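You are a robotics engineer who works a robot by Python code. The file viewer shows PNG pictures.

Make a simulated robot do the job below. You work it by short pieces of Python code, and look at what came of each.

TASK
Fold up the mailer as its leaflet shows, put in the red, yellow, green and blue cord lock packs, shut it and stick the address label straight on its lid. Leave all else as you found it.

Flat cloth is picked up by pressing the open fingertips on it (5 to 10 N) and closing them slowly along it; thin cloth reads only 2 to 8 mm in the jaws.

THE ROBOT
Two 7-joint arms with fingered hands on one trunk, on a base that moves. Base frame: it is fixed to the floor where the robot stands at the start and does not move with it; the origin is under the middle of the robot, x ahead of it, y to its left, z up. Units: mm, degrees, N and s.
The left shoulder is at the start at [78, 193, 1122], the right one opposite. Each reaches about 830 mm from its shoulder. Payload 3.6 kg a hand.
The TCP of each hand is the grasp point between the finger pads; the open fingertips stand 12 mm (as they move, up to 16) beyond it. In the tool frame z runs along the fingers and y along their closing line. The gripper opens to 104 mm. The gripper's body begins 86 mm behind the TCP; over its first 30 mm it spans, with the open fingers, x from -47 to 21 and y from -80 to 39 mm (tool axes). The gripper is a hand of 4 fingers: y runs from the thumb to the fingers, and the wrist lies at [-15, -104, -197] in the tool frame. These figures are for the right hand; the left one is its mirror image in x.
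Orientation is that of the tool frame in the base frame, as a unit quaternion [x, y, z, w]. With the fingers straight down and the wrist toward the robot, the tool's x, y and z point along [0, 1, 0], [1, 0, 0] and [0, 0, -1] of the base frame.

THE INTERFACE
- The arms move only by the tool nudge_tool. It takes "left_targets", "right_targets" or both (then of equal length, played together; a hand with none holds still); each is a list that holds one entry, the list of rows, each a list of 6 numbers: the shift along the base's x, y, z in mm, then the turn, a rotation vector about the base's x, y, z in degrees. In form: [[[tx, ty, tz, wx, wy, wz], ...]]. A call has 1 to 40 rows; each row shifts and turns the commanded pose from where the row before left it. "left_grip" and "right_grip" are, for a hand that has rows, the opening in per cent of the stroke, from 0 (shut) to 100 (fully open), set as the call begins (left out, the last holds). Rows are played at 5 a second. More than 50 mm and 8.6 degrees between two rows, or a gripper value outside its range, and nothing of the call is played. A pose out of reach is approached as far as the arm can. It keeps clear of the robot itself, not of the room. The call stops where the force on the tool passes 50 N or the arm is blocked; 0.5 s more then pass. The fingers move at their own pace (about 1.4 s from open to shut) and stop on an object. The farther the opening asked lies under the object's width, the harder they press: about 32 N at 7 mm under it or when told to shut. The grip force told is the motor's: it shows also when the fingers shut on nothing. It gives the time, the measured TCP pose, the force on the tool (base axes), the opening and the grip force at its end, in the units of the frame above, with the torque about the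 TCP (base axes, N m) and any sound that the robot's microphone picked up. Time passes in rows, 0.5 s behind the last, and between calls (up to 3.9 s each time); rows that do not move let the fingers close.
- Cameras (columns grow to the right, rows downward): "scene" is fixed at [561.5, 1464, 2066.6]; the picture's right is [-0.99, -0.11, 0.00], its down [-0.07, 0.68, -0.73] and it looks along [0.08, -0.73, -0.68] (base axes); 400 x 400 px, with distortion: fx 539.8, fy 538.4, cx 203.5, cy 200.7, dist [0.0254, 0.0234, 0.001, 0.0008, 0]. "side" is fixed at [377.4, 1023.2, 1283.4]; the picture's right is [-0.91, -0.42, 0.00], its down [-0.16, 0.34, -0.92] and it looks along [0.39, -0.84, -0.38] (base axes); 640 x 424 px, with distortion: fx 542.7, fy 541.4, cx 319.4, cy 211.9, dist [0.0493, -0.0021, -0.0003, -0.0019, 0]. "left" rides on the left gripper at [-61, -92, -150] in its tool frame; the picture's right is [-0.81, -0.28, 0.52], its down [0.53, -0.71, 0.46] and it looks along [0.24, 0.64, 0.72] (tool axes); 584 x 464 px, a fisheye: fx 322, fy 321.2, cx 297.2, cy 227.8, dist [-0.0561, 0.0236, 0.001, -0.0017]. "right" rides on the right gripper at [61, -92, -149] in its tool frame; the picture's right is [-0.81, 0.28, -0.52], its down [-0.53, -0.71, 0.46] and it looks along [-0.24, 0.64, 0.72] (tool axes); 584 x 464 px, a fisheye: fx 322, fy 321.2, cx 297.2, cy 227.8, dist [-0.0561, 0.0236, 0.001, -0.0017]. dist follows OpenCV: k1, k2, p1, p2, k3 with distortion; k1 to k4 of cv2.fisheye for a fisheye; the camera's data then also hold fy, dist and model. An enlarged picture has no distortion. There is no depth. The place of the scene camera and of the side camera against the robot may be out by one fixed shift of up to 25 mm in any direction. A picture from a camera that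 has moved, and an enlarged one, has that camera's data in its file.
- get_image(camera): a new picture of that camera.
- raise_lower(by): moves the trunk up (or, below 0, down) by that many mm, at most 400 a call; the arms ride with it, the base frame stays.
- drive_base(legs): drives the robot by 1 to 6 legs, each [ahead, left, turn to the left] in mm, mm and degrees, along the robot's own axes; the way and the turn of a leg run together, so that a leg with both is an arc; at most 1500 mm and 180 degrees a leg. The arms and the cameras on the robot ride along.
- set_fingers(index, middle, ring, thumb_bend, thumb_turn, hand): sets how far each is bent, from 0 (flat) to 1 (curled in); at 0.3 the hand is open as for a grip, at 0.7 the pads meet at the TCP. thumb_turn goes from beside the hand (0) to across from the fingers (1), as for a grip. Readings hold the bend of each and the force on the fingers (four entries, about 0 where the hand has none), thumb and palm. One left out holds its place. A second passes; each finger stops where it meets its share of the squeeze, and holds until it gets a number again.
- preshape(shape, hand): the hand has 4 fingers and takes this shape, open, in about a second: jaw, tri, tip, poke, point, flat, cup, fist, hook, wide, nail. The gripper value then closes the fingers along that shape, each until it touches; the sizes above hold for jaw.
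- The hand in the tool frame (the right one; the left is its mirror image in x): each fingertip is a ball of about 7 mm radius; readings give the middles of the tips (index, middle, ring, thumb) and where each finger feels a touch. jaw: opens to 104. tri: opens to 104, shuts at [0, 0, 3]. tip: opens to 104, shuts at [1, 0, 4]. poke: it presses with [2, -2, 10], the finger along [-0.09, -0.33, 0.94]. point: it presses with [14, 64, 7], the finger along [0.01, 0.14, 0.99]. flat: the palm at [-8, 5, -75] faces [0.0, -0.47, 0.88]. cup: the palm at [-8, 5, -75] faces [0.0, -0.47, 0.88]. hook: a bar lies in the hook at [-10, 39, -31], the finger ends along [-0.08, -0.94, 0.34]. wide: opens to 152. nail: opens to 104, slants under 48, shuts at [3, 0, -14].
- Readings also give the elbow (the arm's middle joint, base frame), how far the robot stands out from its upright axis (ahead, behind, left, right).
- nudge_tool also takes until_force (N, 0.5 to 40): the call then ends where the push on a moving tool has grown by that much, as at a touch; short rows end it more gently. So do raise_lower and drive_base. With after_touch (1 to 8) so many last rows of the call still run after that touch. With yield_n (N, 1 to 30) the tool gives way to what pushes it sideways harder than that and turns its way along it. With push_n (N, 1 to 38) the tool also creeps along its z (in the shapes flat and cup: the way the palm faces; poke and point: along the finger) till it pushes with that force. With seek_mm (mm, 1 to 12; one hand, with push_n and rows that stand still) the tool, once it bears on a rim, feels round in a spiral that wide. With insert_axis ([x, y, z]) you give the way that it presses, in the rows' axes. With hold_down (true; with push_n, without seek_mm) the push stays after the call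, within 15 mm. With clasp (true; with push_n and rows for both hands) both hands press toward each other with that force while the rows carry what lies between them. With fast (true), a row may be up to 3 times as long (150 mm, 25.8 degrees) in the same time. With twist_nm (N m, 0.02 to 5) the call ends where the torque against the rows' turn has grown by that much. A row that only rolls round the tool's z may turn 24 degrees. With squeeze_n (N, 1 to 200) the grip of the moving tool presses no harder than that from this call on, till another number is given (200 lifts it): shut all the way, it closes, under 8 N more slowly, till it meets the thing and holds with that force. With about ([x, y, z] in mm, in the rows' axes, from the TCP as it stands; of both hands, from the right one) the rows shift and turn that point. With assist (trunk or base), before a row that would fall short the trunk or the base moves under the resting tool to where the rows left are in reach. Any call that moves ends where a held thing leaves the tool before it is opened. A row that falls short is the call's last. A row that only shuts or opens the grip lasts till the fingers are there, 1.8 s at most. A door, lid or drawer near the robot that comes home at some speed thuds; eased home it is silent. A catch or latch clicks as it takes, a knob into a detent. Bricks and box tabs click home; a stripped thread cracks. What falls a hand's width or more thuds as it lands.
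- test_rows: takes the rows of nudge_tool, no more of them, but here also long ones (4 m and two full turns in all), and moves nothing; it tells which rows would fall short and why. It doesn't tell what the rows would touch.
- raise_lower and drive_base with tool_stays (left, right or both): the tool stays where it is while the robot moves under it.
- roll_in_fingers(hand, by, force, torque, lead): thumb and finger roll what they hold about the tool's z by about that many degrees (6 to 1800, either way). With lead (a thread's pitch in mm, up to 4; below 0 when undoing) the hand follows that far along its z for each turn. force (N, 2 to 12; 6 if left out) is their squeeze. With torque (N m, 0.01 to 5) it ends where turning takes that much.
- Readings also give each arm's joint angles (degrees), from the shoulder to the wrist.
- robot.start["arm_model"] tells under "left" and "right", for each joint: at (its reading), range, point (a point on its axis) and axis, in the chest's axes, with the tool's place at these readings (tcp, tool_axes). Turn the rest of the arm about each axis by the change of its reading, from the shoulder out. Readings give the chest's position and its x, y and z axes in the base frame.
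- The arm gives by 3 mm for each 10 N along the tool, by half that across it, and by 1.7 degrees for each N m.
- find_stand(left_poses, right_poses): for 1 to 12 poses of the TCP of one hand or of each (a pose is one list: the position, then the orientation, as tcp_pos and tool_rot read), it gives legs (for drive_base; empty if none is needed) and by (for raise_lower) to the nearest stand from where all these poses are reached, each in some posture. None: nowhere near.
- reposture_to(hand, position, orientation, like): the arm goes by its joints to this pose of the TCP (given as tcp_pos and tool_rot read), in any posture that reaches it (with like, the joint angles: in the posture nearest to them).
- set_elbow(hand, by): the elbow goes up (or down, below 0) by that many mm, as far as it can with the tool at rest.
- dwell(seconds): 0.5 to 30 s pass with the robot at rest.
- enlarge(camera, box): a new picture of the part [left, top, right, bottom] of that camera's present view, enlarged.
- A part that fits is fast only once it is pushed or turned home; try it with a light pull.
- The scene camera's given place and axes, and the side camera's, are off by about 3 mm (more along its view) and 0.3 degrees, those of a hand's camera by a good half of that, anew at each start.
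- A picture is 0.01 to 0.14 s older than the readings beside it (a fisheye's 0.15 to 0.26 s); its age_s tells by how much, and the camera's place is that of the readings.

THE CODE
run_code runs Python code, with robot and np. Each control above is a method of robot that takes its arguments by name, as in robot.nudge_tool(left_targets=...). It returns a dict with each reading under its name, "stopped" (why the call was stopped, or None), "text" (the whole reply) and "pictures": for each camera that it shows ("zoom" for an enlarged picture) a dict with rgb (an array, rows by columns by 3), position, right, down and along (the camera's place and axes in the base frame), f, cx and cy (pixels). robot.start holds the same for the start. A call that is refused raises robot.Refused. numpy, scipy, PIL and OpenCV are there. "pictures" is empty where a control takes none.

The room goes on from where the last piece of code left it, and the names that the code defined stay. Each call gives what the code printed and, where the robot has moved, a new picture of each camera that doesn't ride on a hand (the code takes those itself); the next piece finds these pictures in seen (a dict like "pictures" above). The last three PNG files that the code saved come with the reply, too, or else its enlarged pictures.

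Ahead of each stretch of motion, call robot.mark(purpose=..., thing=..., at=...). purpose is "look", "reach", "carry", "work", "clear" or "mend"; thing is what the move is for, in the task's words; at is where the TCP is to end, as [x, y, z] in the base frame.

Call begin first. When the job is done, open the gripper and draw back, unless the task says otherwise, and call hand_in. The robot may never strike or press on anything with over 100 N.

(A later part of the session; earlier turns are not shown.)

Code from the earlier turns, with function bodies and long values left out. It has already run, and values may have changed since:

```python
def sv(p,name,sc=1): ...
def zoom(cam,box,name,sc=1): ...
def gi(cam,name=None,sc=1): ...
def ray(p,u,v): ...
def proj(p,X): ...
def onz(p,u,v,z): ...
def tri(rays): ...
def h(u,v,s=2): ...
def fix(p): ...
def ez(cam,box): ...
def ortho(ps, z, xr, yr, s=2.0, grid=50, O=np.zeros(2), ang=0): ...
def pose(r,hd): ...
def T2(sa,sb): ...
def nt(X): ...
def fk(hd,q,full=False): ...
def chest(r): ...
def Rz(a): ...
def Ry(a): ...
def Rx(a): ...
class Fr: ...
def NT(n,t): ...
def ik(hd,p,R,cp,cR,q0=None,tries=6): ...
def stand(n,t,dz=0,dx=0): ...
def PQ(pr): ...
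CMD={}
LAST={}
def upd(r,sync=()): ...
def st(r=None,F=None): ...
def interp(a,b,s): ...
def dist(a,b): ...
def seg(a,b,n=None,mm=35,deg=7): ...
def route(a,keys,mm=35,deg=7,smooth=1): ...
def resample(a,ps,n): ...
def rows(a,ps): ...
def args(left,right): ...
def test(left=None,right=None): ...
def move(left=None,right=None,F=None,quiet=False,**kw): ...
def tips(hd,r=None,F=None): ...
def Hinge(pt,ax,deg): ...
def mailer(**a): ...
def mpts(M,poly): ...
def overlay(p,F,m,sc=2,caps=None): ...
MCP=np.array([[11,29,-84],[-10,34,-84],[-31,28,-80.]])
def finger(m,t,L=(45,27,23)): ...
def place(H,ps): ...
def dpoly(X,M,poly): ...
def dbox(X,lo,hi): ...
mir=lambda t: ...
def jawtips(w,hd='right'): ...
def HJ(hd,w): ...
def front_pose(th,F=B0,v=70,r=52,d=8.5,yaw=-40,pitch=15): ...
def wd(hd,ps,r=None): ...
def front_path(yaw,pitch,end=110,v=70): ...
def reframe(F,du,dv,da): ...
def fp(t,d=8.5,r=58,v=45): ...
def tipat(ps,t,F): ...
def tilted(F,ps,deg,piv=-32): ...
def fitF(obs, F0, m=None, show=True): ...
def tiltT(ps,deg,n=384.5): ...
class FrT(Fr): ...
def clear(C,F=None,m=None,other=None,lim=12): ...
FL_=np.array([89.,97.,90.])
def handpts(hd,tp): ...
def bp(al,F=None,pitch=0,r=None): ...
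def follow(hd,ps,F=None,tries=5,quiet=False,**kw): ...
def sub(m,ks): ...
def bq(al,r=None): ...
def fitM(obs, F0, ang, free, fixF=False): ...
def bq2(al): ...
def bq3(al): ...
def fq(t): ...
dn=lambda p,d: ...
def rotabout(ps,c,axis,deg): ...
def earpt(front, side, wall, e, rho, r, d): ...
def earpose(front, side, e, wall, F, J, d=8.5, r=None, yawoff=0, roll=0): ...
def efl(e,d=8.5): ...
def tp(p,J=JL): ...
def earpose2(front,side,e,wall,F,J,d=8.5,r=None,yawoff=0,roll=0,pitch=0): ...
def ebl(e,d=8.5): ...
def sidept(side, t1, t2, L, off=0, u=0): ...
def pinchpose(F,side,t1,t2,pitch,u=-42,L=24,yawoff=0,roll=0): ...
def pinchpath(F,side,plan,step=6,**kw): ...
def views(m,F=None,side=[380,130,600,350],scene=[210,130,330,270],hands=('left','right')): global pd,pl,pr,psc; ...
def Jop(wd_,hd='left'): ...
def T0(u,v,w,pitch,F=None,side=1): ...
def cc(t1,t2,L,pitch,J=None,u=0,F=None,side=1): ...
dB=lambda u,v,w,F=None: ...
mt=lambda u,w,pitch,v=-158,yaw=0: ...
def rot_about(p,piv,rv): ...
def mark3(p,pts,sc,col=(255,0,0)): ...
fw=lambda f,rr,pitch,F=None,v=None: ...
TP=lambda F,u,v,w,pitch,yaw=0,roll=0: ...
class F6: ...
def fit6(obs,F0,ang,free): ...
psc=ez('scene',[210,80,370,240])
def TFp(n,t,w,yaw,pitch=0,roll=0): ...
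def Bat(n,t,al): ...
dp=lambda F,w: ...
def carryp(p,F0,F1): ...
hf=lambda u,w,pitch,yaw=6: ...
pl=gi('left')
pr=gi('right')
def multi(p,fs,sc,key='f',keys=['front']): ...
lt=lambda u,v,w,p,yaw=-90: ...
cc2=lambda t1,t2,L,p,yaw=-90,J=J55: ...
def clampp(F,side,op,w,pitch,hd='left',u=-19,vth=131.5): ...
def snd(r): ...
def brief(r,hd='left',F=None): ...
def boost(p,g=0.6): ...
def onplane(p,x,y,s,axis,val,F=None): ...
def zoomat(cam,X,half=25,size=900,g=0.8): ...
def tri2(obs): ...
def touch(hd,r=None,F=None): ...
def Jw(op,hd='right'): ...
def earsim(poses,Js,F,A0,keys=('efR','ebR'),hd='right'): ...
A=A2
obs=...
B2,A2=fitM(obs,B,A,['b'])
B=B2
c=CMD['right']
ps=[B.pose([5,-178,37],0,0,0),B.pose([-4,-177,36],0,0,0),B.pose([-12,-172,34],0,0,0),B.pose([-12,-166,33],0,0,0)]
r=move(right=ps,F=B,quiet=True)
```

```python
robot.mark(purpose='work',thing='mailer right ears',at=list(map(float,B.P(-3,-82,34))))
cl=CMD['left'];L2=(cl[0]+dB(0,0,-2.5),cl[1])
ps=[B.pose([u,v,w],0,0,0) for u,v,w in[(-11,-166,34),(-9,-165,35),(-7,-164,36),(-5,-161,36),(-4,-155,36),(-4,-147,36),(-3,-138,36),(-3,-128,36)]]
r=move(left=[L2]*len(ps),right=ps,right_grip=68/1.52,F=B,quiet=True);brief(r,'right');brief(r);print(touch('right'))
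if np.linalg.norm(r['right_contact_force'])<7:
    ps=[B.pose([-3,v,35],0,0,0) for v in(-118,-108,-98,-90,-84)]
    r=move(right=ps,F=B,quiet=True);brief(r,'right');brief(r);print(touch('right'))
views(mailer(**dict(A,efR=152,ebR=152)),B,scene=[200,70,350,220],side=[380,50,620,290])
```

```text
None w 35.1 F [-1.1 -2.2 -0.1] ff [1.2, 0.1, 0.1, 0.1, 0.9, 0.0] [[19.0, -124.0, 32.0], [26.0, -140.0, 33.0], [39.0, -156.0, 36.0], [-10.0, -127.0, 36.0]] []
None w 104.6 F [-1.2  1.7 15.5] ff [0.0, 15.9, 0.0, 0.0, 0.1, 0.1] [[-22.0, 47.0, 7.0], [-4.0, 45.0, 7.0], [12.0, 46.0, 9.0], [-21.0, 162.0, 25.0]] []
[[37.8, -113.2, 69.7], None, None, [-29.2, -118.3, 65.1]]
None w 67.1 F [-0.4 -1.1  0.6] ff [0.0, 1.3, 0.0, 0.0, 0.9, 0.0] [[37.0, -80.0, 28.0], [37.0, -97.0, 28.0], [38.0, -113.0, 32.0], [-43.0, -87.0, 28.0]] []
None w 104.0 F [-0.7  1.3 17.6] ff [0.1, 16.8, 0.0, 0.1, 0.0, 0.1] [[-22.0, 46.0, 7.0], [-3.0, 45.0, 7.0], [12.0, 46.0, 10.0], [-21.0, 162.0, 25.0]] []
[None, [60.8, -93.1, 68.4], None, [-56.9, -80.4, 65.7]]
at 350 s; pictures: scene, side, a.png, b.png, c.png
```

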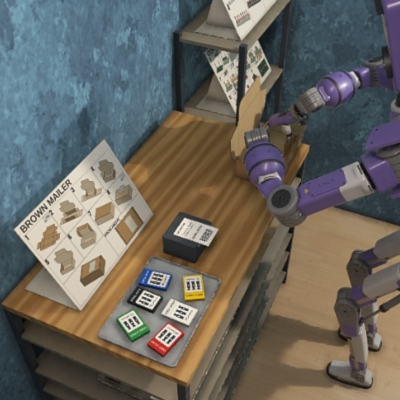

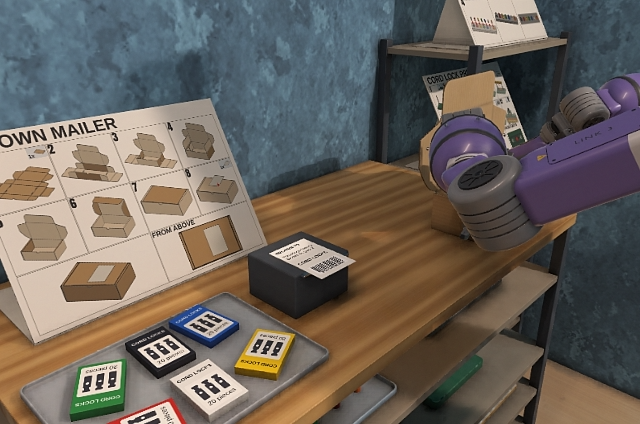

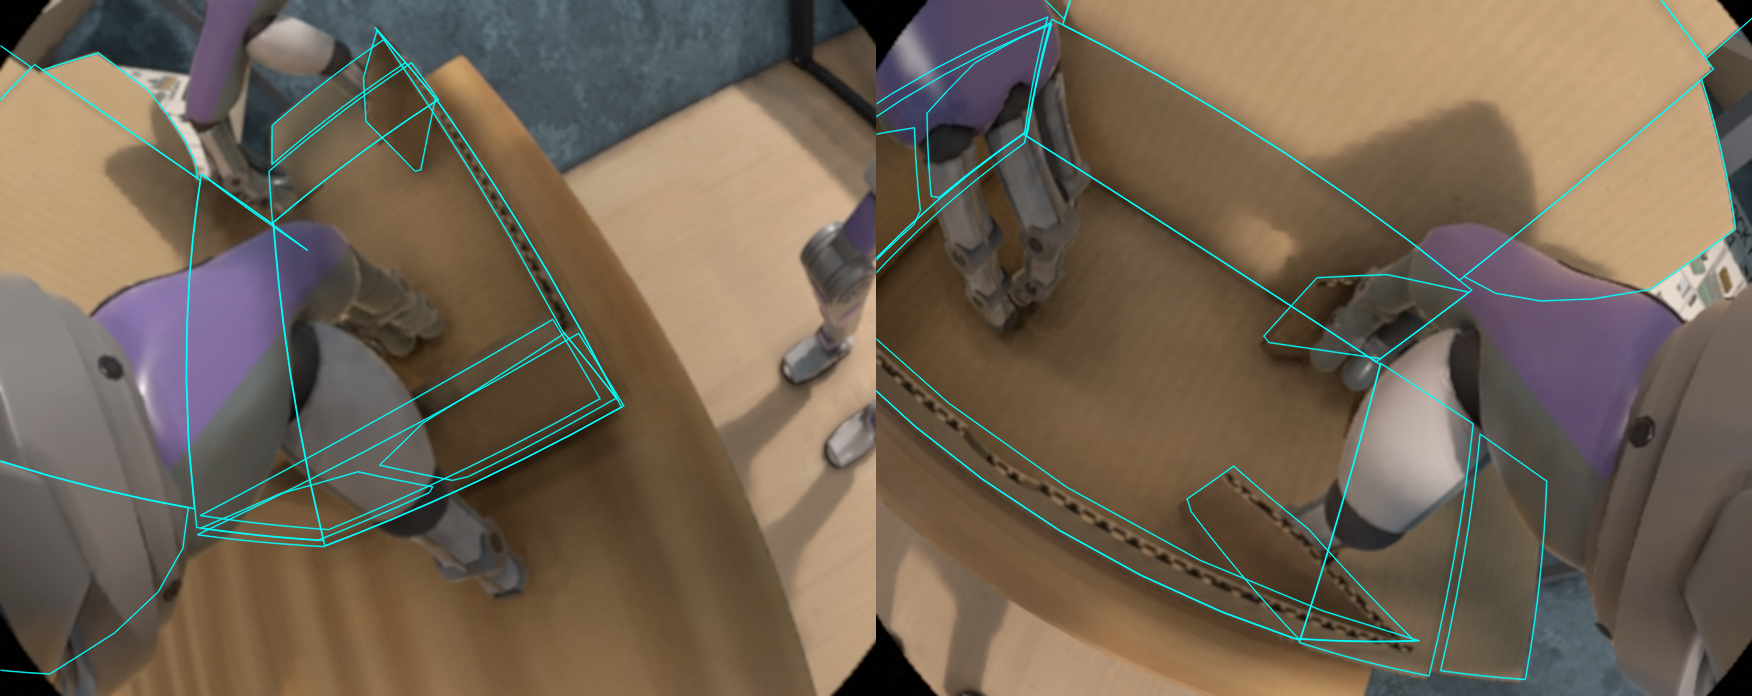

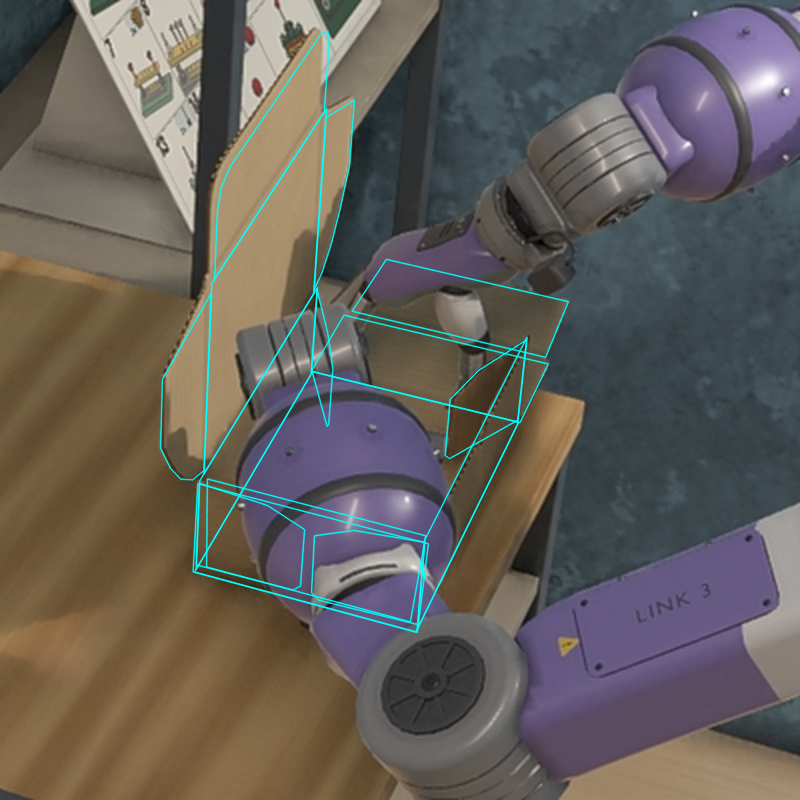

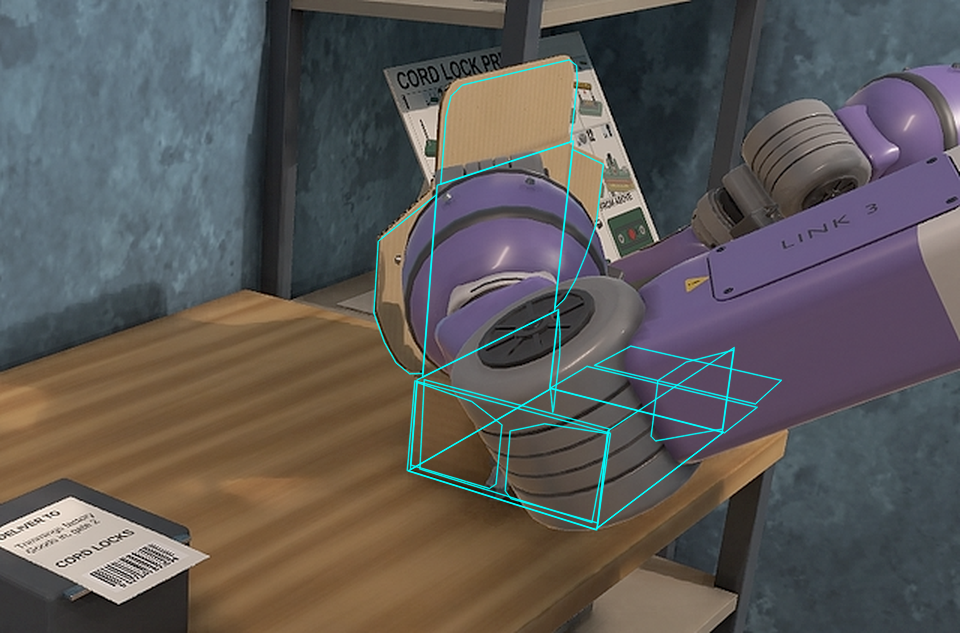

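```python
A.update(efR=79,ebR=79,sR=0,iR=0,f=90.5)
HLh=place(handpts('left',LAST['r']['left_fingertips']),pose(LAST['r'],'left'))
J55R=Jop(55,'right')
def ccR(t1,t2,L,p,yaw,u=-8,J=J55R,fi=1,off=8.5): return B.pose(sidept(-1,t1,t2,L,off,u),yaw,p,0,tip=J[fi])
def sidesim(poses,Js,a0):
    a=dict(a0);out=[]
    for p,J in zip(poses,Js):
        X,rad,Nm=place(handpts('right',J),p);Xb=B.inv(X)
        for it in range(120):
            M,poly=mailer(**a)['iR'];d=dpoly(Xb,M,poly)-rad-1.5
            if d.min()>=-0.3:break
            if a['sR']<90:a['sR']+=1
            else:a['iR']+=1
        m={k:v for k,v in mailer(**a).items() if k!='iR'}
        i=d.argmin();loc=np.linalg.inv(M)@np.r_[Xb[i],1]
        out.append((a['sR'],a['iR'],Nm[i],round(float(d.min()),1),'L',round(float(-loc[1]-204)),'u',round(float(loc[0])),clear((X,rad,Nm),B,m,HLh,lim=6)))
    return out
for yaw,pt in[(45,50),(55,50),(35,55),(45,58),(30,60)]:
    p=B.pose([-30,-266,-24],yaw,pt,0,tip=J55R[0]);print(yaw,pt,wd('right',[p]),clear(place(handpts('right',J55R),p),B,mailer(**A),HLh,lim=15))
```

```text
45 50 [585] ['iR:indexM -7']
55 50 [616] ['iR:middleM -7']
35 55 [568] ['iR:indexM -8']
45 58 [607] ['iR:indexM -4']
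30 60 [569] ['iR:indexM -8']
at 350 s; pictures: none, as the robot has not moved
```

```python
JW=np.array([[5.1,83,-13.5],[-10.9,83,-13.],[-28,83,-16],[-1,-83,-13]])
for op in(55,80,104,125,146):
    J=Jw(op);j=finger(MCP[1],J[1],np.array([45,27,21])/93*FL_[1]);print(op,np.round(j,0)[:,1:].tolist())
for op in(104,146):
  J=Jw(op)
  for yaw,pt in[(45,30),(55,30),(45,40),(55,40),(65,35),(45,50)]:
    p=B.pose([-25,-268,-20],yaw,pt,0,tip=J[0]);print(op,yaw,pt,wd('right',[p]),clear(place(handpts('right',J),p),B,mailer(**A),HLh,lim=15))
```

```text
55 [[34.0, -84.0], [53.0, -41.0], [48.0, -14.0], [34.0, 4.0]]
80 [[34.0, -84.0], [58.0, -44.0], [57.0, -16.0], [47.0, 4.0]]
104 [[34.0, -84.0], [61.0, -45.0], [64.0, -17.0], [59.0, 4.0]]
125 [[34.0, -84.0], [70.0, -54.0], [76.0, -26.0], [71.0, -4.0]]
146 [[34.0, -84.0], [75.0, -61.0], [85.0, -35.0], [83.0, -13.0]]
104 45 30 [545] ['iR:indexM -6']
104 55 30 [578] ['iR:indexM -5']
104 45 40 [572] ['iR:indexM -2']
104 55 40 [605] ['iR:middleD -2']
104 65 35 [624] ['iR:middleM -5']
104 45 50 [601] ['iR:indexM 1']
146 45 30 [562] ['iR:middleD -2']
146 55 30 [596] ['iR:middleD -3']
146 45 40 [590] ['iR:middleD 0']
146 55 40 [624] ['iR:middleD -1']
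146 65 35 [642] ['iR:middleM -3']
146 45 50 [620] ['iR:middleD 3']
at 350 s; pictures: none, as the robot has not moved
```

```python
JWr=Jw(146)
pa1=[B.pose([-3,-78,35],0,0,0)]+[B.pose([-3,v,w],0,0,0) for v,w in[(-90,35),(-115,36),(-145,40),(-175,46)]]
k0=B.pose([-30,-300,-22],42,42,0,tip=JWr[0]);k1=B.pose([-12,-255,-36],42,42,0,tip=JWr[0])
pa2=route(pa1[-1],[B.pose([-45,-275,40],22,15,0),k0,(k1[0],k1[1],17)],mm=35,deg=7.5)
plan=[(0,50,35,42,42,-12),(8,50,29,42,42,-12),(16,51,23,44,42,-12),(25,52,18,48,41,-12),(35,52,13,54,40,-13),(45,51,10,60,38,-15),(54,49,9,66,36,-17),(62,47,8.5,72,34,-19)]
pb=[ccR(t1,0,L,pt,yaw,u,JWr,0,off) for t1,L,off,yaw,pt,u in plan[1:]]
ops=[135,115,95,75,58,55,55]
pc=[ccR(t1,t2,L,pt,yaw,u,Jw(op),0) for (t1,t2,L,yaw,pt,u),op in zip([(66,0,46,77,33,-20),(71,0,46,82,32,-21),(76,0,47,86,31,-22),(81,0,49,89,30,-23),(86,0,53,90,30,-24),(90,2,58,90,30,-24),(90,14,60,90,30,-24)],ops)]
pd_=[ccR(90,t2,L,pt,90) for t2,L,pt in[(27,60,30),(40,60,30),(53,60,30),(66,59,29),(80,58,28),(94,57,26),(108,57,22),(122,57,18)]]
allp=pa2+pb+pc+pd_;allJ=[Jw(68),Jw(95),Jw(125)]+[JWr]*(len(pa2)-3+len(pb))+[Jw(o) for o in ops]+[J55R]*len(pd_)
for p,J,o,w_ in zip(allp,allJ,sidesim(allp,allJ,A),wd('right',allp)):print(np.round(B.inv(p[0]+p[1].apply(J[[0,3]])),0).tolist(),w_,o)
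print(len(pa2),robot.test_rows(**args(None,pa1+allp)[0])['text'][:300] if len(pa1+allp)<=40 else len(pa1+allp))
```

```text
[[27.0, -190.0, 43.0], [-55.0, -204.0, 38.0]] 368 (0, 0, 'thumbD', 29.0, 'L', 0, 'u', -55, [])
[[28.0, -209.0, 46.0], [-78.0, -235.0, 32.0]] 375 (0, 0, 'thumbD', 23.3, 'L', 31, 'u', -78, [])
[[30.0, -225.0, 60.0], [-103.0, -271.0, 32.0]] 388 (0, 0, 'thumbD', 35.1, 'L', 67, 'u', -103, [])
[[26.0, -239.0, 69.0], [-121.0, -304.0, 24.0]] 409 (0, 0, 'thumbD', 50.6, 'L', 100, 'u', -121, [])
[[15.0, -252.0, 56.0], [-123.0, -325.0, -2.0]] 439 (0, 0, 'middleD', 46.9, 'L', 62, 'u', 22, [])
[[4.0, -263.0, 37.0], [-123.0, -341.0, -35.0]] 476 (0, 0, 'middleD', 28.1, 'L', 72, 'u', 12, [])
[[-7.0, -274.0, 18.0], [-122.0, -357.0, -68.0]] 517 (0, 0, 'indexD', 9.6, 'L', 70, 'u', -7, [])
[[-18.0, -287.0, -2.0], [-120.0, -372.0, -101.0]] 561 (2, 0, 'indexD', 0.5, 'L', 83, 'u', -18, [])
[[-25.0, -293.0, -18.0], [-117.0, -380.0, -127.0]] 594 (2, 0, 'indexD', 16.6, 'L', 88, 'u', -25, [])
[[-24.0, -285.0, -27.0], [-111.0, -372.0, -138.0]] 602 (2, 0, 'middleM', 19.3, 'L', 101, 'u', -23, [])
[[-18.0, -270.0, -31.0], [-105.0, -357.0, -143.0]] 598 (2, 0, 'middleM', 10.6, 'L', 86, 'u', -17, [])
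[[-12.0, -255.0, -36.0], [-99.0, -342.0, -147.0]] 593 (2, 0, 'middleM', 4.8, 'L', 83, 'u', -25, [])
[[-12.0, -257.0, -12.0], [-99.0, -344.0, -123.0]] 579 (8, 0, 'middleM', 0.7, 'L', 82, 'u', -20, [])
[[-12.0, -256.0, 13.0], [-96.0, -346.0, -98.0]] 570 (16, 0, 'middleM', 0.5, 'L', 80, 'u', -15, [])
[[-12.0, -251.0, 39.0], [-91.0, -348.0, -70.0]] 563 (25, 0, 'middleM', -0.2, 'L', 78, 'u', -9, [])
[[-13.0, -239.0, 65.0], [-83.0, -345.0, -42.0]] 559 (36, 0, 'middleM', 1.6, 'L', 78, 'u', -7, [])
[[-15.0, -223.0, 85.0], [-75.0, -339.0, -17.0]] 554 (46, 0, 'middleM', 1.6, 'L', 77, 'u', -7, [])
[[-17.0, -206.0, 99.0], [-66.0, -331.0, 1.0]] 552 (55, 0, 'indexD', 1.3, 'L', 49, 'u', -17, [])
[[-19.0, -190.0, 108.0], [-56.0, -323.0, 15.0]] 553 (63, 0, 'indexD', 0.8, 'L', 47, 'u', -19, [])
[[-20.0, -182.0, 112.0], [-43.0, -309.0, 28.0]] 557 (67, 0, 'indexD', 0.7, 'L', 46, 'u', -20, [])
[[-21.0, -172.0, 117.0], [-31.0, -283.0, 47.0]] 556 (72, 0, 'indexD', 0.7, 'L', 46, 'u', -21, [])
[[-22.0, -161.0, 122.0], [-23.0, -256.0, 65.0]] 552 (77, 0, 'middleM', 0.4, 'L', 69, 'u', -5, [])
[[-23.0, -151.0, 127.0], [-19.0, -229.0, 82.0]] 545 (83, 0, 'middleM', -0.1, 'L', 71, 'u', -6, [])
[[-24.0, -140.0, 133.0], [-18.0, -204.0, 96.0]] 534 (89, 0, 'middleM', 2.0, 'L', 74, 'u', -7, [])
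[[-24.0, -128.0, 139.0], [-18.0, -190.0, 104.0]] 526 (90, 5, 'middleD', 0.8, 'L', 74, 'u', -7, [])
[[-24.0, -115.0, 141.0], [-18.0, -176.0, 106.0]] 518 (90, 16, 'middleD', 0.6, 'L', 60, 'u', -7, [])
[[-25.0, -101.0, 138.0], [-20.0, -162.0, 103.0]] 511 (90, 29, 'middleD', 0.7, 'L', 60, 'u', -8, [])
[[-25.0, -88.0, 132.0], [-20.0, -149.0, 97.0]] 507 (90, 42, 'middleD', 0.7, 'L', 60, 'u', -8, [])
[[-25.0, -76.0, 123.0], [-20.0, -137.0, 88.0]] 504 (90, 55, 'middleD', 0.7, 'L', 60, 'u', -8, [])
[[-25.0, -68.0, 111.0], [-20.0, -130.0, 78.0]] 502 (90, 68, 'thumbD', 0.6, 'L', -11, 'u', -20, ['efR:thumbD 5', 'sR:thumbD -1'])
[[-25.0, -62.0, 97.0], [-20.0, -124.0, 65.0]] 502 (90, 82, 'middleD', 0.6, 'L', 58, 'u', -8, ['efR:thumbD -3', 'sR:thumbD -7'])
[[-25.0, -59.0, 83.0], [-20.0, -123.0, 53.0]] 501 (90, 96, 'middleD', 0.6, 'L', 57, 'u', -8, ['efR:thumbD -6', 'sR:thumbD -9'])
[[-25.0, -60.0, 68.0], [-20.0, -125.0, 42.0]] 498 (90, 110, 'middleD', 0.6, 'L', 57, 'u', -8, ['efR:thumbD -10', 'sR:thumbD -7'])
[[-25.0, -63.0, 54.0], [-20.0, -130.0, 33.0]] 496 (90, 124, 'middleD', 0.5, 'L', 57, 'u', -8, ['efR:thumbD -9', 'sR:thumbD -1'])
12 every row is in reach
right fingertips at the last pose, as now bent (base frame): [[445.0, -145.0, 878.0], [461.0, -149.0, 878.0], [476.0, -154.0, 882.0], [429.0, -220.0, 854.0]]
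at 350 s; pictures: scene, side
```

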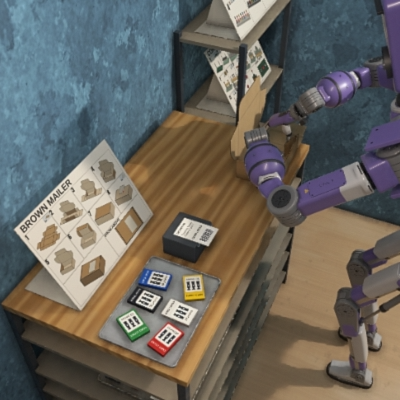

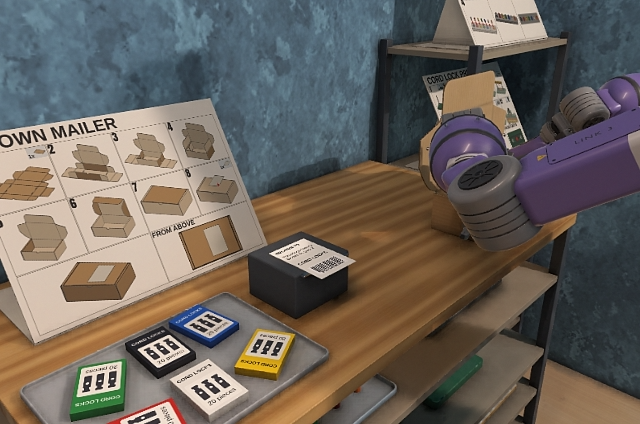

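```python
sc=gi('scene')
print('wall',[nt(onz(sc,u,v,0))[:2].round(0) for u,v in[(312,203),(398,221)]])
k0=B.pose([-32,-312,-14],40,40,0,tip=JWr[0]);k1=B.pose([-12,-255,-37],42,42,0,tip=JWr[0]);k05=B.pose([-25,-290,-36],42,42,0,tip=JWr[0])
pa2=route(pa1[-1],[B.pose([-45,-290,42],20,14,0),B.pose([-28,-308,25],33,30,0,tip=JWr[0]),k0,k05,(k1[0],k1[1],19)],mm=40,deg=8)
pd_=[ccR(90,t2,L,pt,90) for t2,L,pt in[(27,59,30),(40,58,30),(53,56,30),(66,54,29),(80,51,28),(94,49,26),(108,50,22),(122,54,18)]]
allp=pa2+pb+pc+pd_;allJ=[Jw(68),Jw(95),Jw(125)]+[JWr]*(len(pa2)-3+len(pb))+[Jw(o) for o in ops]+[J55R]*len(pd_)
o_=sidesim(allp,allJ,A)
for i,(p,J,o,w_) in enumerate(zip(allp,allJ,o_,wd('right',allp))):
    if i<len(pa2) or i>=len(allp)-6:print(np.round(B.inv(p[0]+p[1].apply(J[[0,3]])),0).tolist(),w_,o)
print(robot.test_rows(**args(None,pa1+pa2+pb+pc)[0])['text'][:100])
```

```text
wall [array([ 432., -701.]), array([ -28., -752.])]
[[27.0, -194.0, 44.0], [-55.0, -207.0, 39.0]] 369 (0, 0, 'thumbD', 29.6, 'L', 3, 'u', -55, [])
[[29.0, -217.0, 47.0], [-78.0, -242.0, 34.0]] 377 (0, 0, 'thumbD', 24.9, 'L', 38, 'u', -78, [])
[[31.0, -238.0, 61.0], [-103.0, -280.0, 35.0]] 391 (0, 0, 'thumbD', 37.6, 'L', 76, 'u', -103, [])
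[[25.0, -257.0, 70.0], [-124.0, -317.0, 28.0]] 413 (0, 0, 'thumbD', 60.9, 'L', 113, 'u', -124, [])
[[9.0, -274.0, 59.0], [-132.0, -344.0, 3.0]] 443 (0, 0, 'indexD', 50.3, 'L', 70, 'u', 9, [])
[[-9.0, -291.0, 42.0], [-139.0, -368.0, -28.0]] 480 (0, 0, 'indexD', 35.5, 'L', 87, 'u', -9, [])
[[-24.0, -304.0, 25.0], [-141.0, -387.0, -59.0]] 519 (0, 0, 'indexD', 26.8, 'L', 100, 'u', -24, [])
[[-30.0, -310.0, 6.0], [-135.0, -395.0, -90.0]] 558 (0, 0, 'indexD', 22.5, 'L', 106, 'u', -30, [])
[[-30.0, -306.0, -14.0], [-125.0, -392.0, -120.0]] 590 (0, 0, 'indexD', 20.7, 'L', 102, 'u', -30, [])
[[-25.0, -291.0, -31.0], [-114.0, -378.0, -141.0]] 605 (0, 0, 'indexD', 21.9, 'L', 87, 'u', -25, [])
[[-18.0, -272.0, -36.0], [-106.0, -359.0, -148.0]] 602 (0, 0, 'middleM', 11.8, 'L', 89, 'u', -17, [])
[[-12.0, -255.0, -37.0], [-99.0, -342.0, -148.0]] 594 (0, 0, 'middleM', 1.5, 'L', 84, 'u', -25, [])
[[-25.0, -79.0, 120.0], [-20.0, -141.0, 86.0]] 506 (90, 55, 'middleD', 0.6, 'L', 56, 'u', -8, [])
[[-25.0, -72.0, 109.0], [-20.0, -134.0, 76.0]] 504 (90, 68, 'middleD', 0.5, 'L', 54, 'u', -8, ['efR:thumbD 4', 'sR:thumbD 3'])
[[-25.0, -69.0, 96.0], [-20.0, -131.0, 64.0]] 505 (90, 82, 'middleD', 0.4, 'L', 51, 'u', -8, ['efR:thumbD -8', 'sR:thumbD -0'])
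[[-25.0, -67.0, 83.0], [-20.0, -131.0, 53.0]] 504 (90, 96, 'middleD', 0.3, 'L', 49, 'u', -8, ['efR:thumbD -9', 'sR:thumbD -1'])
[[-25.0, -66.0, 70.0], [-20.0, -132.0, 45.0]] 500 (90, 110, 'middleD', 0.3, 'L', 50, 'u', -8, ['efR:thumbD -8', 'sR:thumbD 0'])
[[-25.0, -66.0, 56.0], [-20.0, -133.0, 34.0]] 496 (90, 124, 'middleD', 0.4, 'L', 54, 'u', -8, ['efR:thumbD -7', 'sR:thumbD 1'])
every row is in reach
right fingertips at the last pose, as now bent (base frame): [[430.0, -195.0,
at 350 s; pictures: scene, side
```

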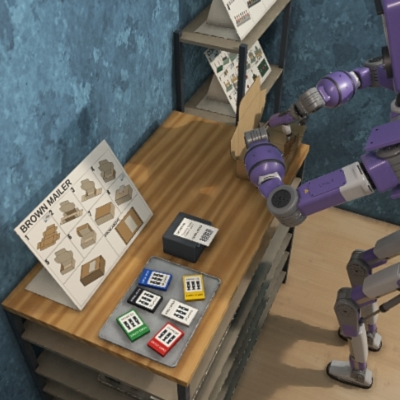

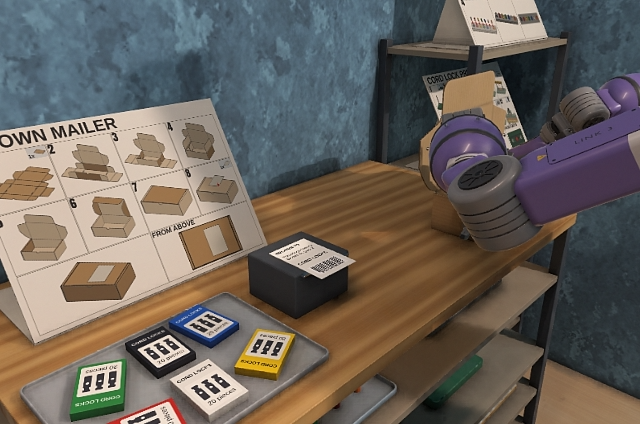

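```python
robot.mark(purpose='clear',thing='mailer right ears',at=list(map(float,pa1[-1][0])))
r=follow('right',pa1,F=B,quiet=True);brief(r,'right')
robot.mark(purpose='reach',thing='mailer right side wall',at=list(map(float,k1[0])))
r=follow('right',pa2,F=B,quiet=True,right_grip=100);brief(r,'right');brief(r);st(F=B)
views(mailer(**A),B,scene=[200,70,350,220],side=[380,50,620,290])
```

```text
resume after: stopped in row 5 (right hand): the held thing left the tool;
None w 68.5 F [-0.4 -0.4  0. ] ff [0.0, 0.0, 0.0, 0.0, 0.0, 0.0] [[39.0, -168.0, 42.0], [39.0, -184.0, 42.0], [40.0, -200.0, 47.0], [-43.0, -173.0, 44.0]] []
None w 152.0 F [ 0.  -1.1  0.1] ff [0.1, 0.0, 0.0, 0.0, 0.1, 0.0] [[-15.0, -253.0, -38.0], [-2.0, -266.0, -38.0], [6.0, -278.0, -34.0], [-103.0, -341.0, -146.0]] []
None w 104.2 F [-0.6 -0.3  1.4] ff [0.1, 2.2, 0.0, 0.0, 0.1, 0.1] [[-19.0, 46.0, 8.0], [-2.0, 44.0, 7.0], [14.0, 45.0, 10.0], [-19.0, 161.0, 24.0]] []
stopped: None | t 356.8 | sound None
left pos [-15.7 102.6  18.2] err [ 0.4 -4.6  7.5] rot err [-2.4  0.5 -0.4] F [-0.6 -0.3  1.4] w 104.2 wide
    q [79.3, 25.3, -64.6, 91.8, 71.7, -71.7, -30.3] ff [0.1, 2.2, 0.0, 0.0, 0.1, 0.1]
right pos [ -48.7 -292.5 -103.2] err [-0.5  1.8 -0.6] rot err [-0.3  0.  -0.1] F [ 0.  -1.1  0.1] w 152.0 wide
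    q [38.2, 35.7, 13.6, 33.3, 117.1, -80.9, -117.6] ff [0.1, 0.0, 0.0, 0.0, 0.1, 0.0]
at 357 s; pictures: scene, side, a.png, b.png, c.png
```

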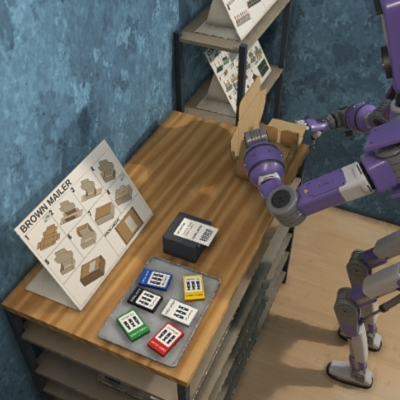

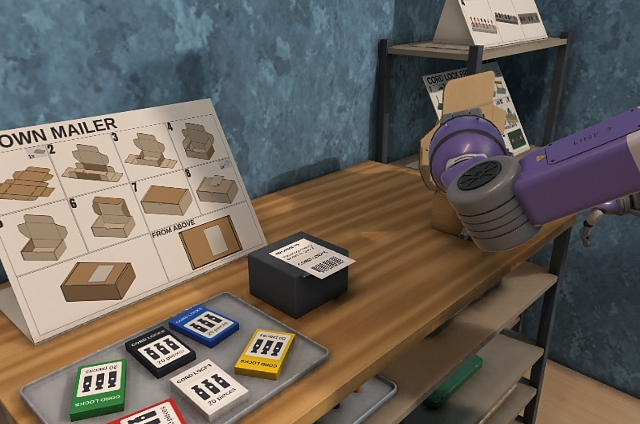

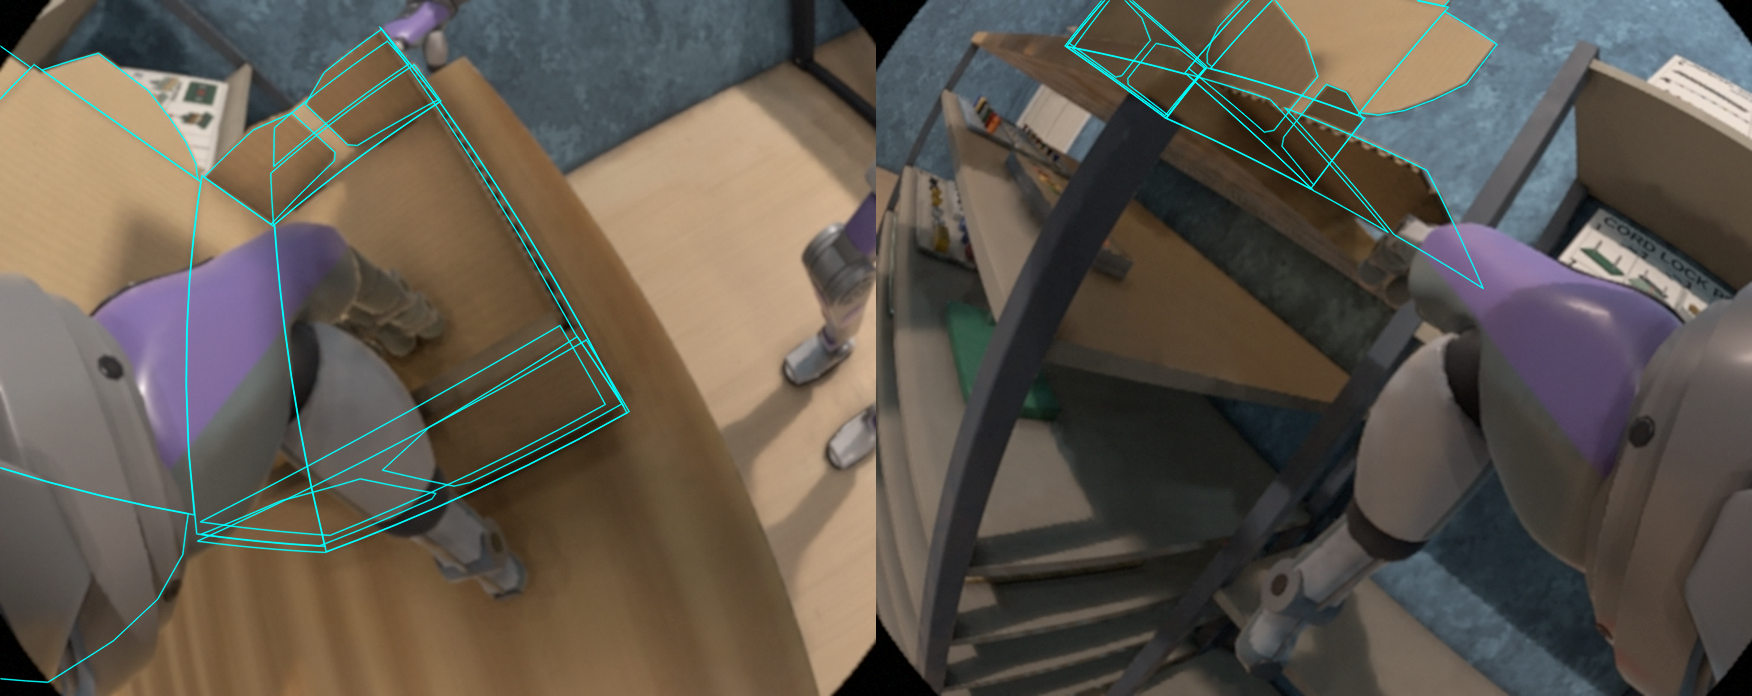

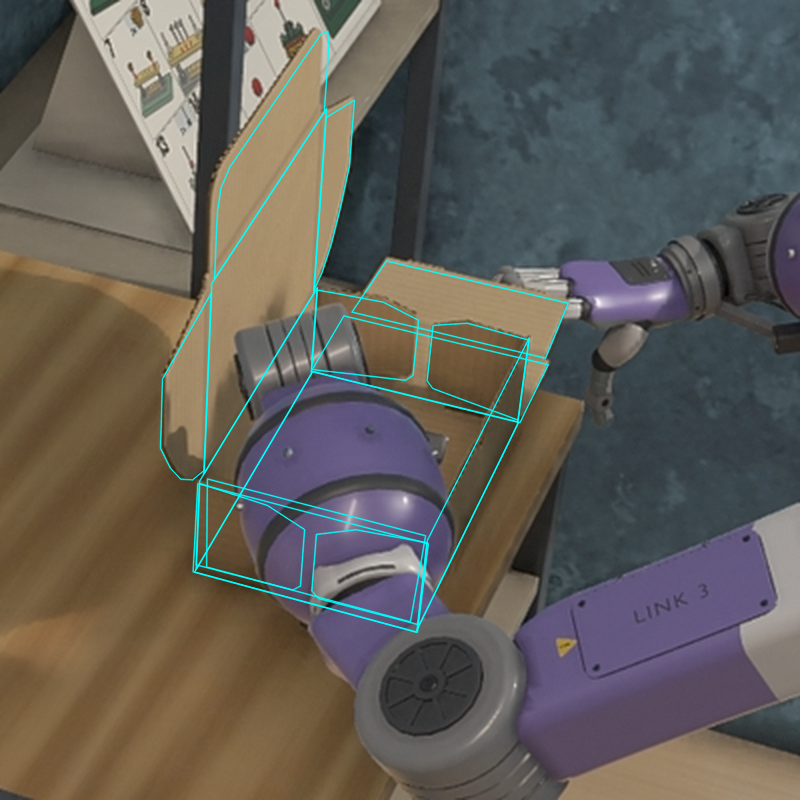

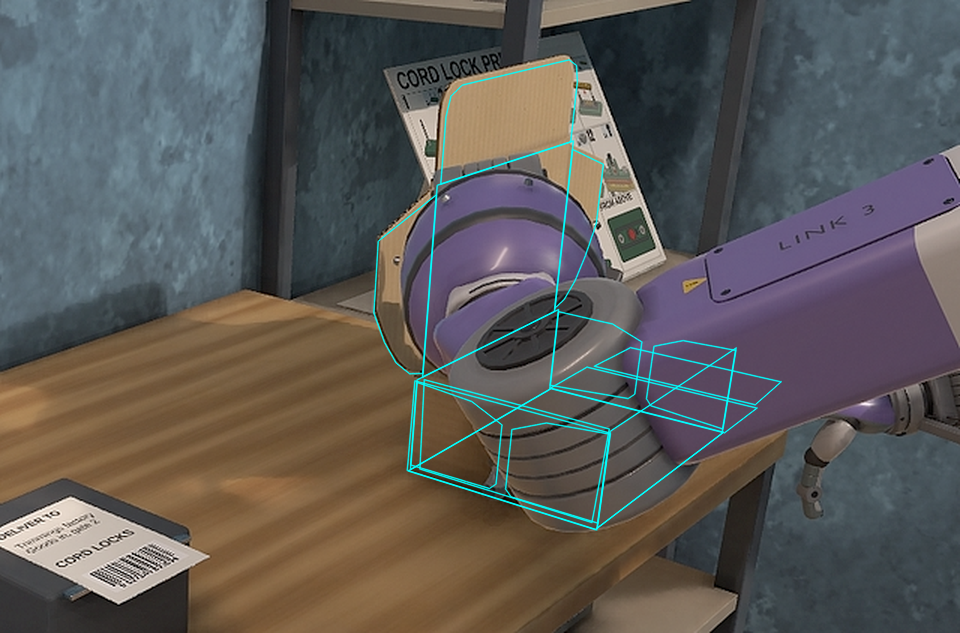

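```python
CMD['left']=pose(LAST['r'],'left');cl=CMD['left']
robot.mark(purpose='work',thing='mailer right side wall',at=list(map(float,pb[-1][0])))
r=move(left=seg(cl,(cl[0]+dB(0,1,-9.5),cl[1]),3),F=B,quiet=True);brief(r)
if r['left_contact_force'][2]>11:
    r=follow('right',seg(CMD['right'],pb[0],2)+seg(pb[0],pb[1],2)+pb[2:4],F=B,quiet=True);brief(r,'right');brief(r);print(touch('right'))
views(mailer(**dict(A,sR=35)),B,scene=[200,70,350,220],side=[380,50,620,290])
```

```text
None w 105.3 F [-1.8 -0.1 15.8] ff [0.1, 15.7, 0.1, 0.0, 0.1, 0.0] [[-19.0, 46.0, 7.0], [-1.0, 44.0, 8.0], [15.0, 45.0, 9.0], [-18.0, 162.0, 21.0]] []
None w 151.4 F [-0.2 -0.8 -0.3] ff [1.0, 0.1, 0.0, 0.0, 0.0, 0.0] [[-15.0, -239.0, 66.0], [-1.0, -246.0, 65.0], [10.0, -259.0, 69.0], [-86.0, -346.0, -39.0]] []
None w 104.1 F [-1.7  1.  16.9] ff [0.0, 16.3, 0.1, 0.0, 0.1, 0.0] [[-20.0, 47.0, 8.0], [-3.0, 46.0, 7.0], [14.0, 46.0, 10.0], [-19.0, 163.0, 21.0]] []
[[-18.3, -233.0, 72.4], None, None, None]
at 360 s; pictures: scene, side, a.png, b.png, c.png
```

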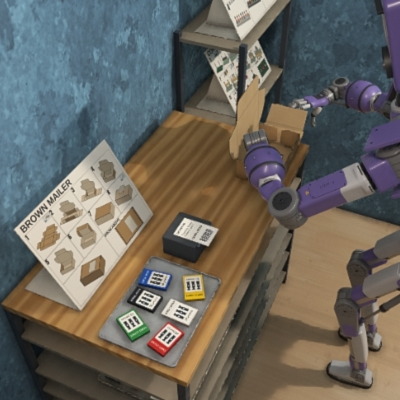

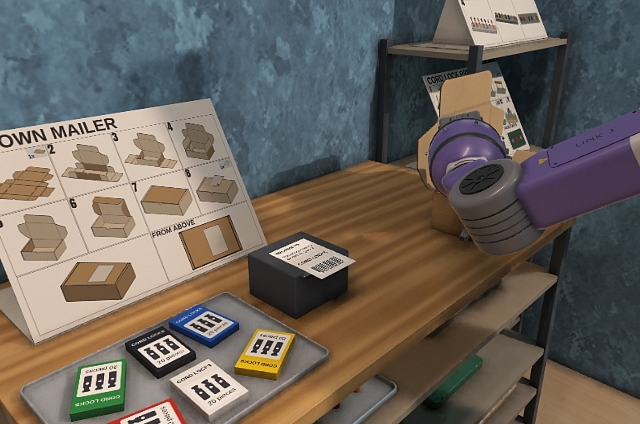

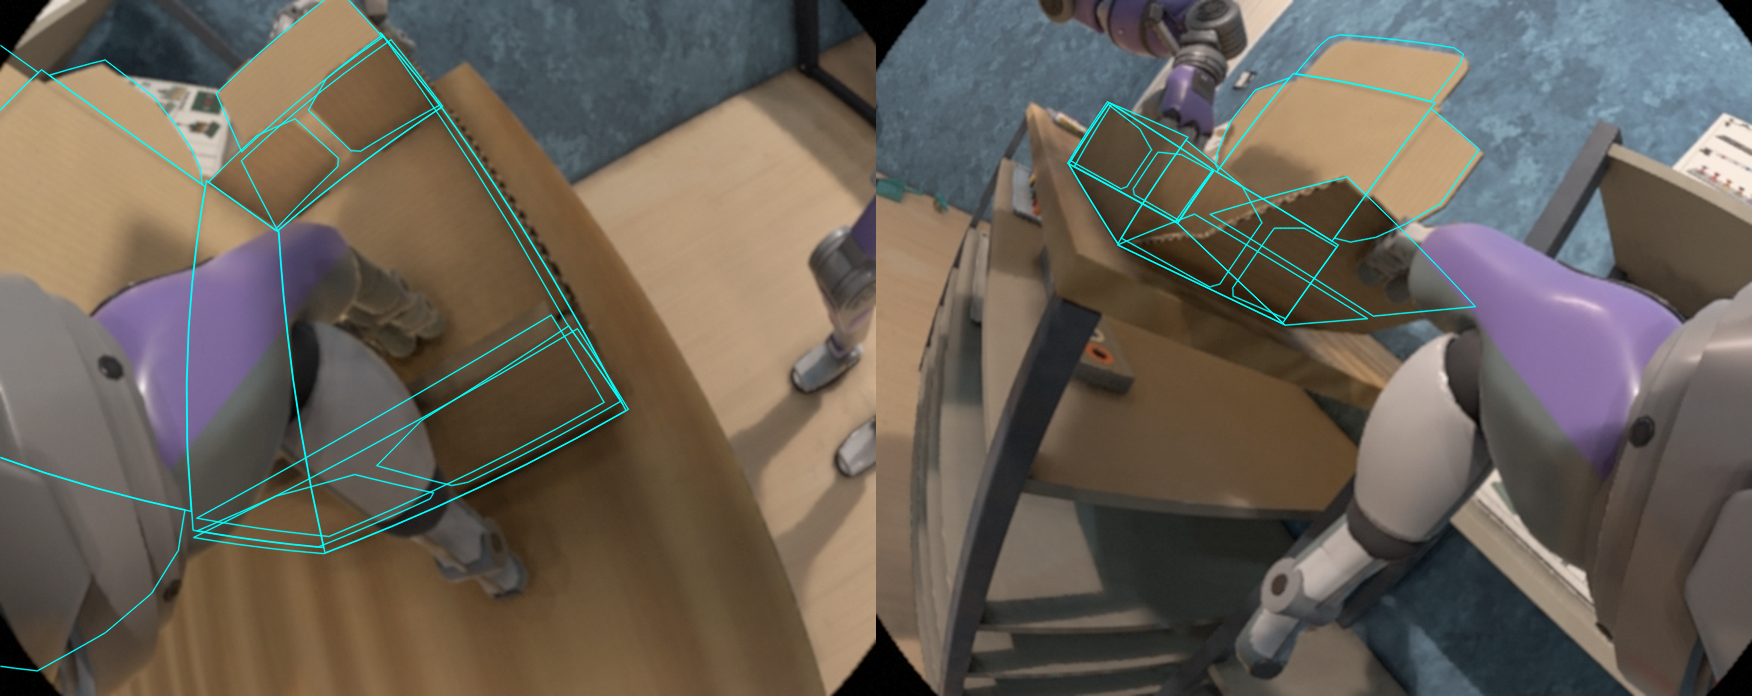

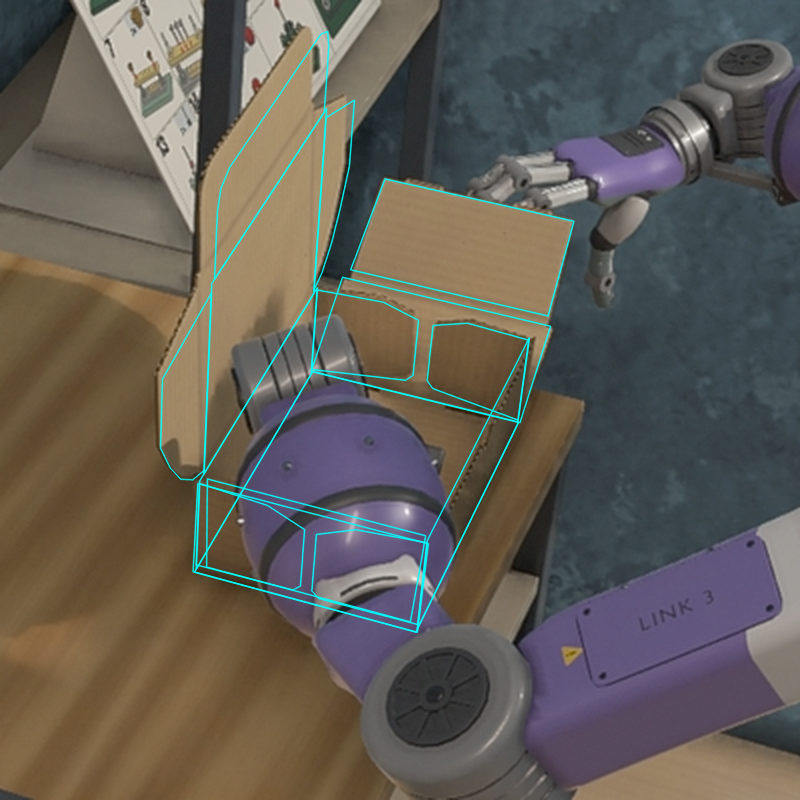

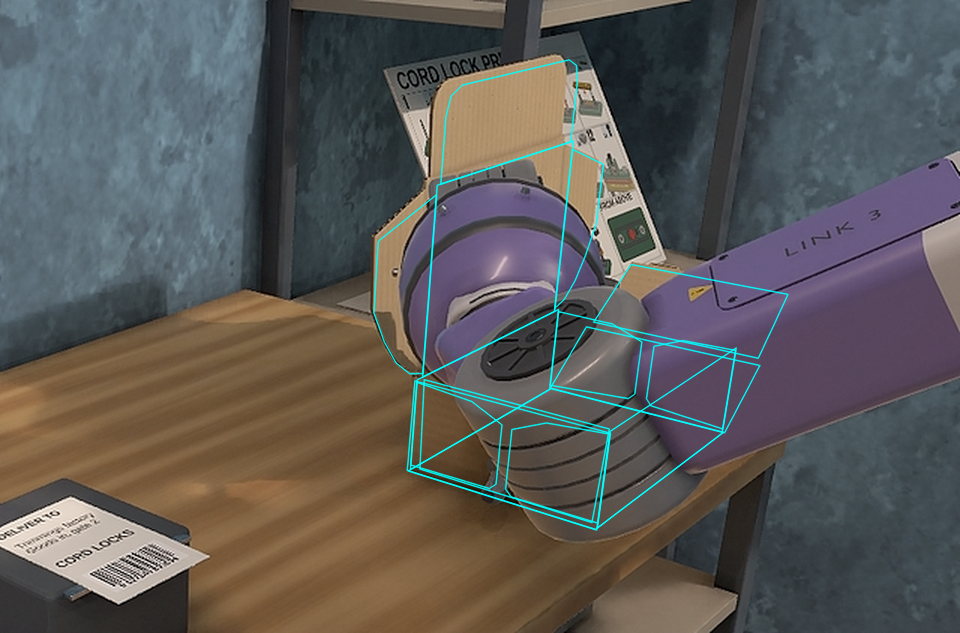

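```python
r=follow('right',pb[4:],F=B,quiet=True);brief(r,'right');brief(r);print(touch('right'))
if np.linalg.norm(r['right_contact_force'])<5 and r['left_contact_force'][2]>11:
    r=follow('right',pc[:6],F=B,quiet=True,right_grip=55/1.52);brief(r,'right');brief(r);print(touch('right'))
views(mailer(**dict(A,sR=88,efR=87,ebR=87)),B,scene=[200,70,350,220],side=[380,50,620,290])
```

```text
None w 152.1 F [-0.1 -1.  -0.6] ff [1.0, 0.0, 0.0, 0.0, 0.1, 0.0] [[-23.0, -190.0, 111.0], [-5.0, -194.0, 109.0], [9.0, -200.0, 112.0], [-60.0, -323.0, 19.0]] []
None w 104.1 F [-2.   2.7 17.4] ff [0.1, 16.4, 0.1, 0.0, 0.0, 0.0] [[-20.0, 47.0, 8.0], [-3.0, 46.0, 7.0], [14.0, 46.0, 10.0], [-19.0, 163.0, 21.0]] []
[[-23.1, -181.2, 109.3], None, None, None]
None w 51.5 F [-0.4 -1.1 -0.1] ff [0.1, 0.6, 0.0, 0.0, 0.0, 0.1] [[-26.0, -129.0, 138.0], [-9.0, -128.0, 139.0], [7.0, -130.0, 142.0], [-20.0, -188.0, 104.0]] []
None w 104.1 F [-2.9  2.4 16.9] ff [0.1, 16.4, 0.1, 0.1, 0.0, 0.1] [[-20.0, 47.0, 8.0], [-2.0, 46.0, 7.0], [14.0, 46.0, 10.0], [-19.0, 163.0, 21.0]] []
[None, [-9.0, -115.5, 152.2], None, None]
at 364 s; pictures: scene, side, a.png, b.png, c.png
```

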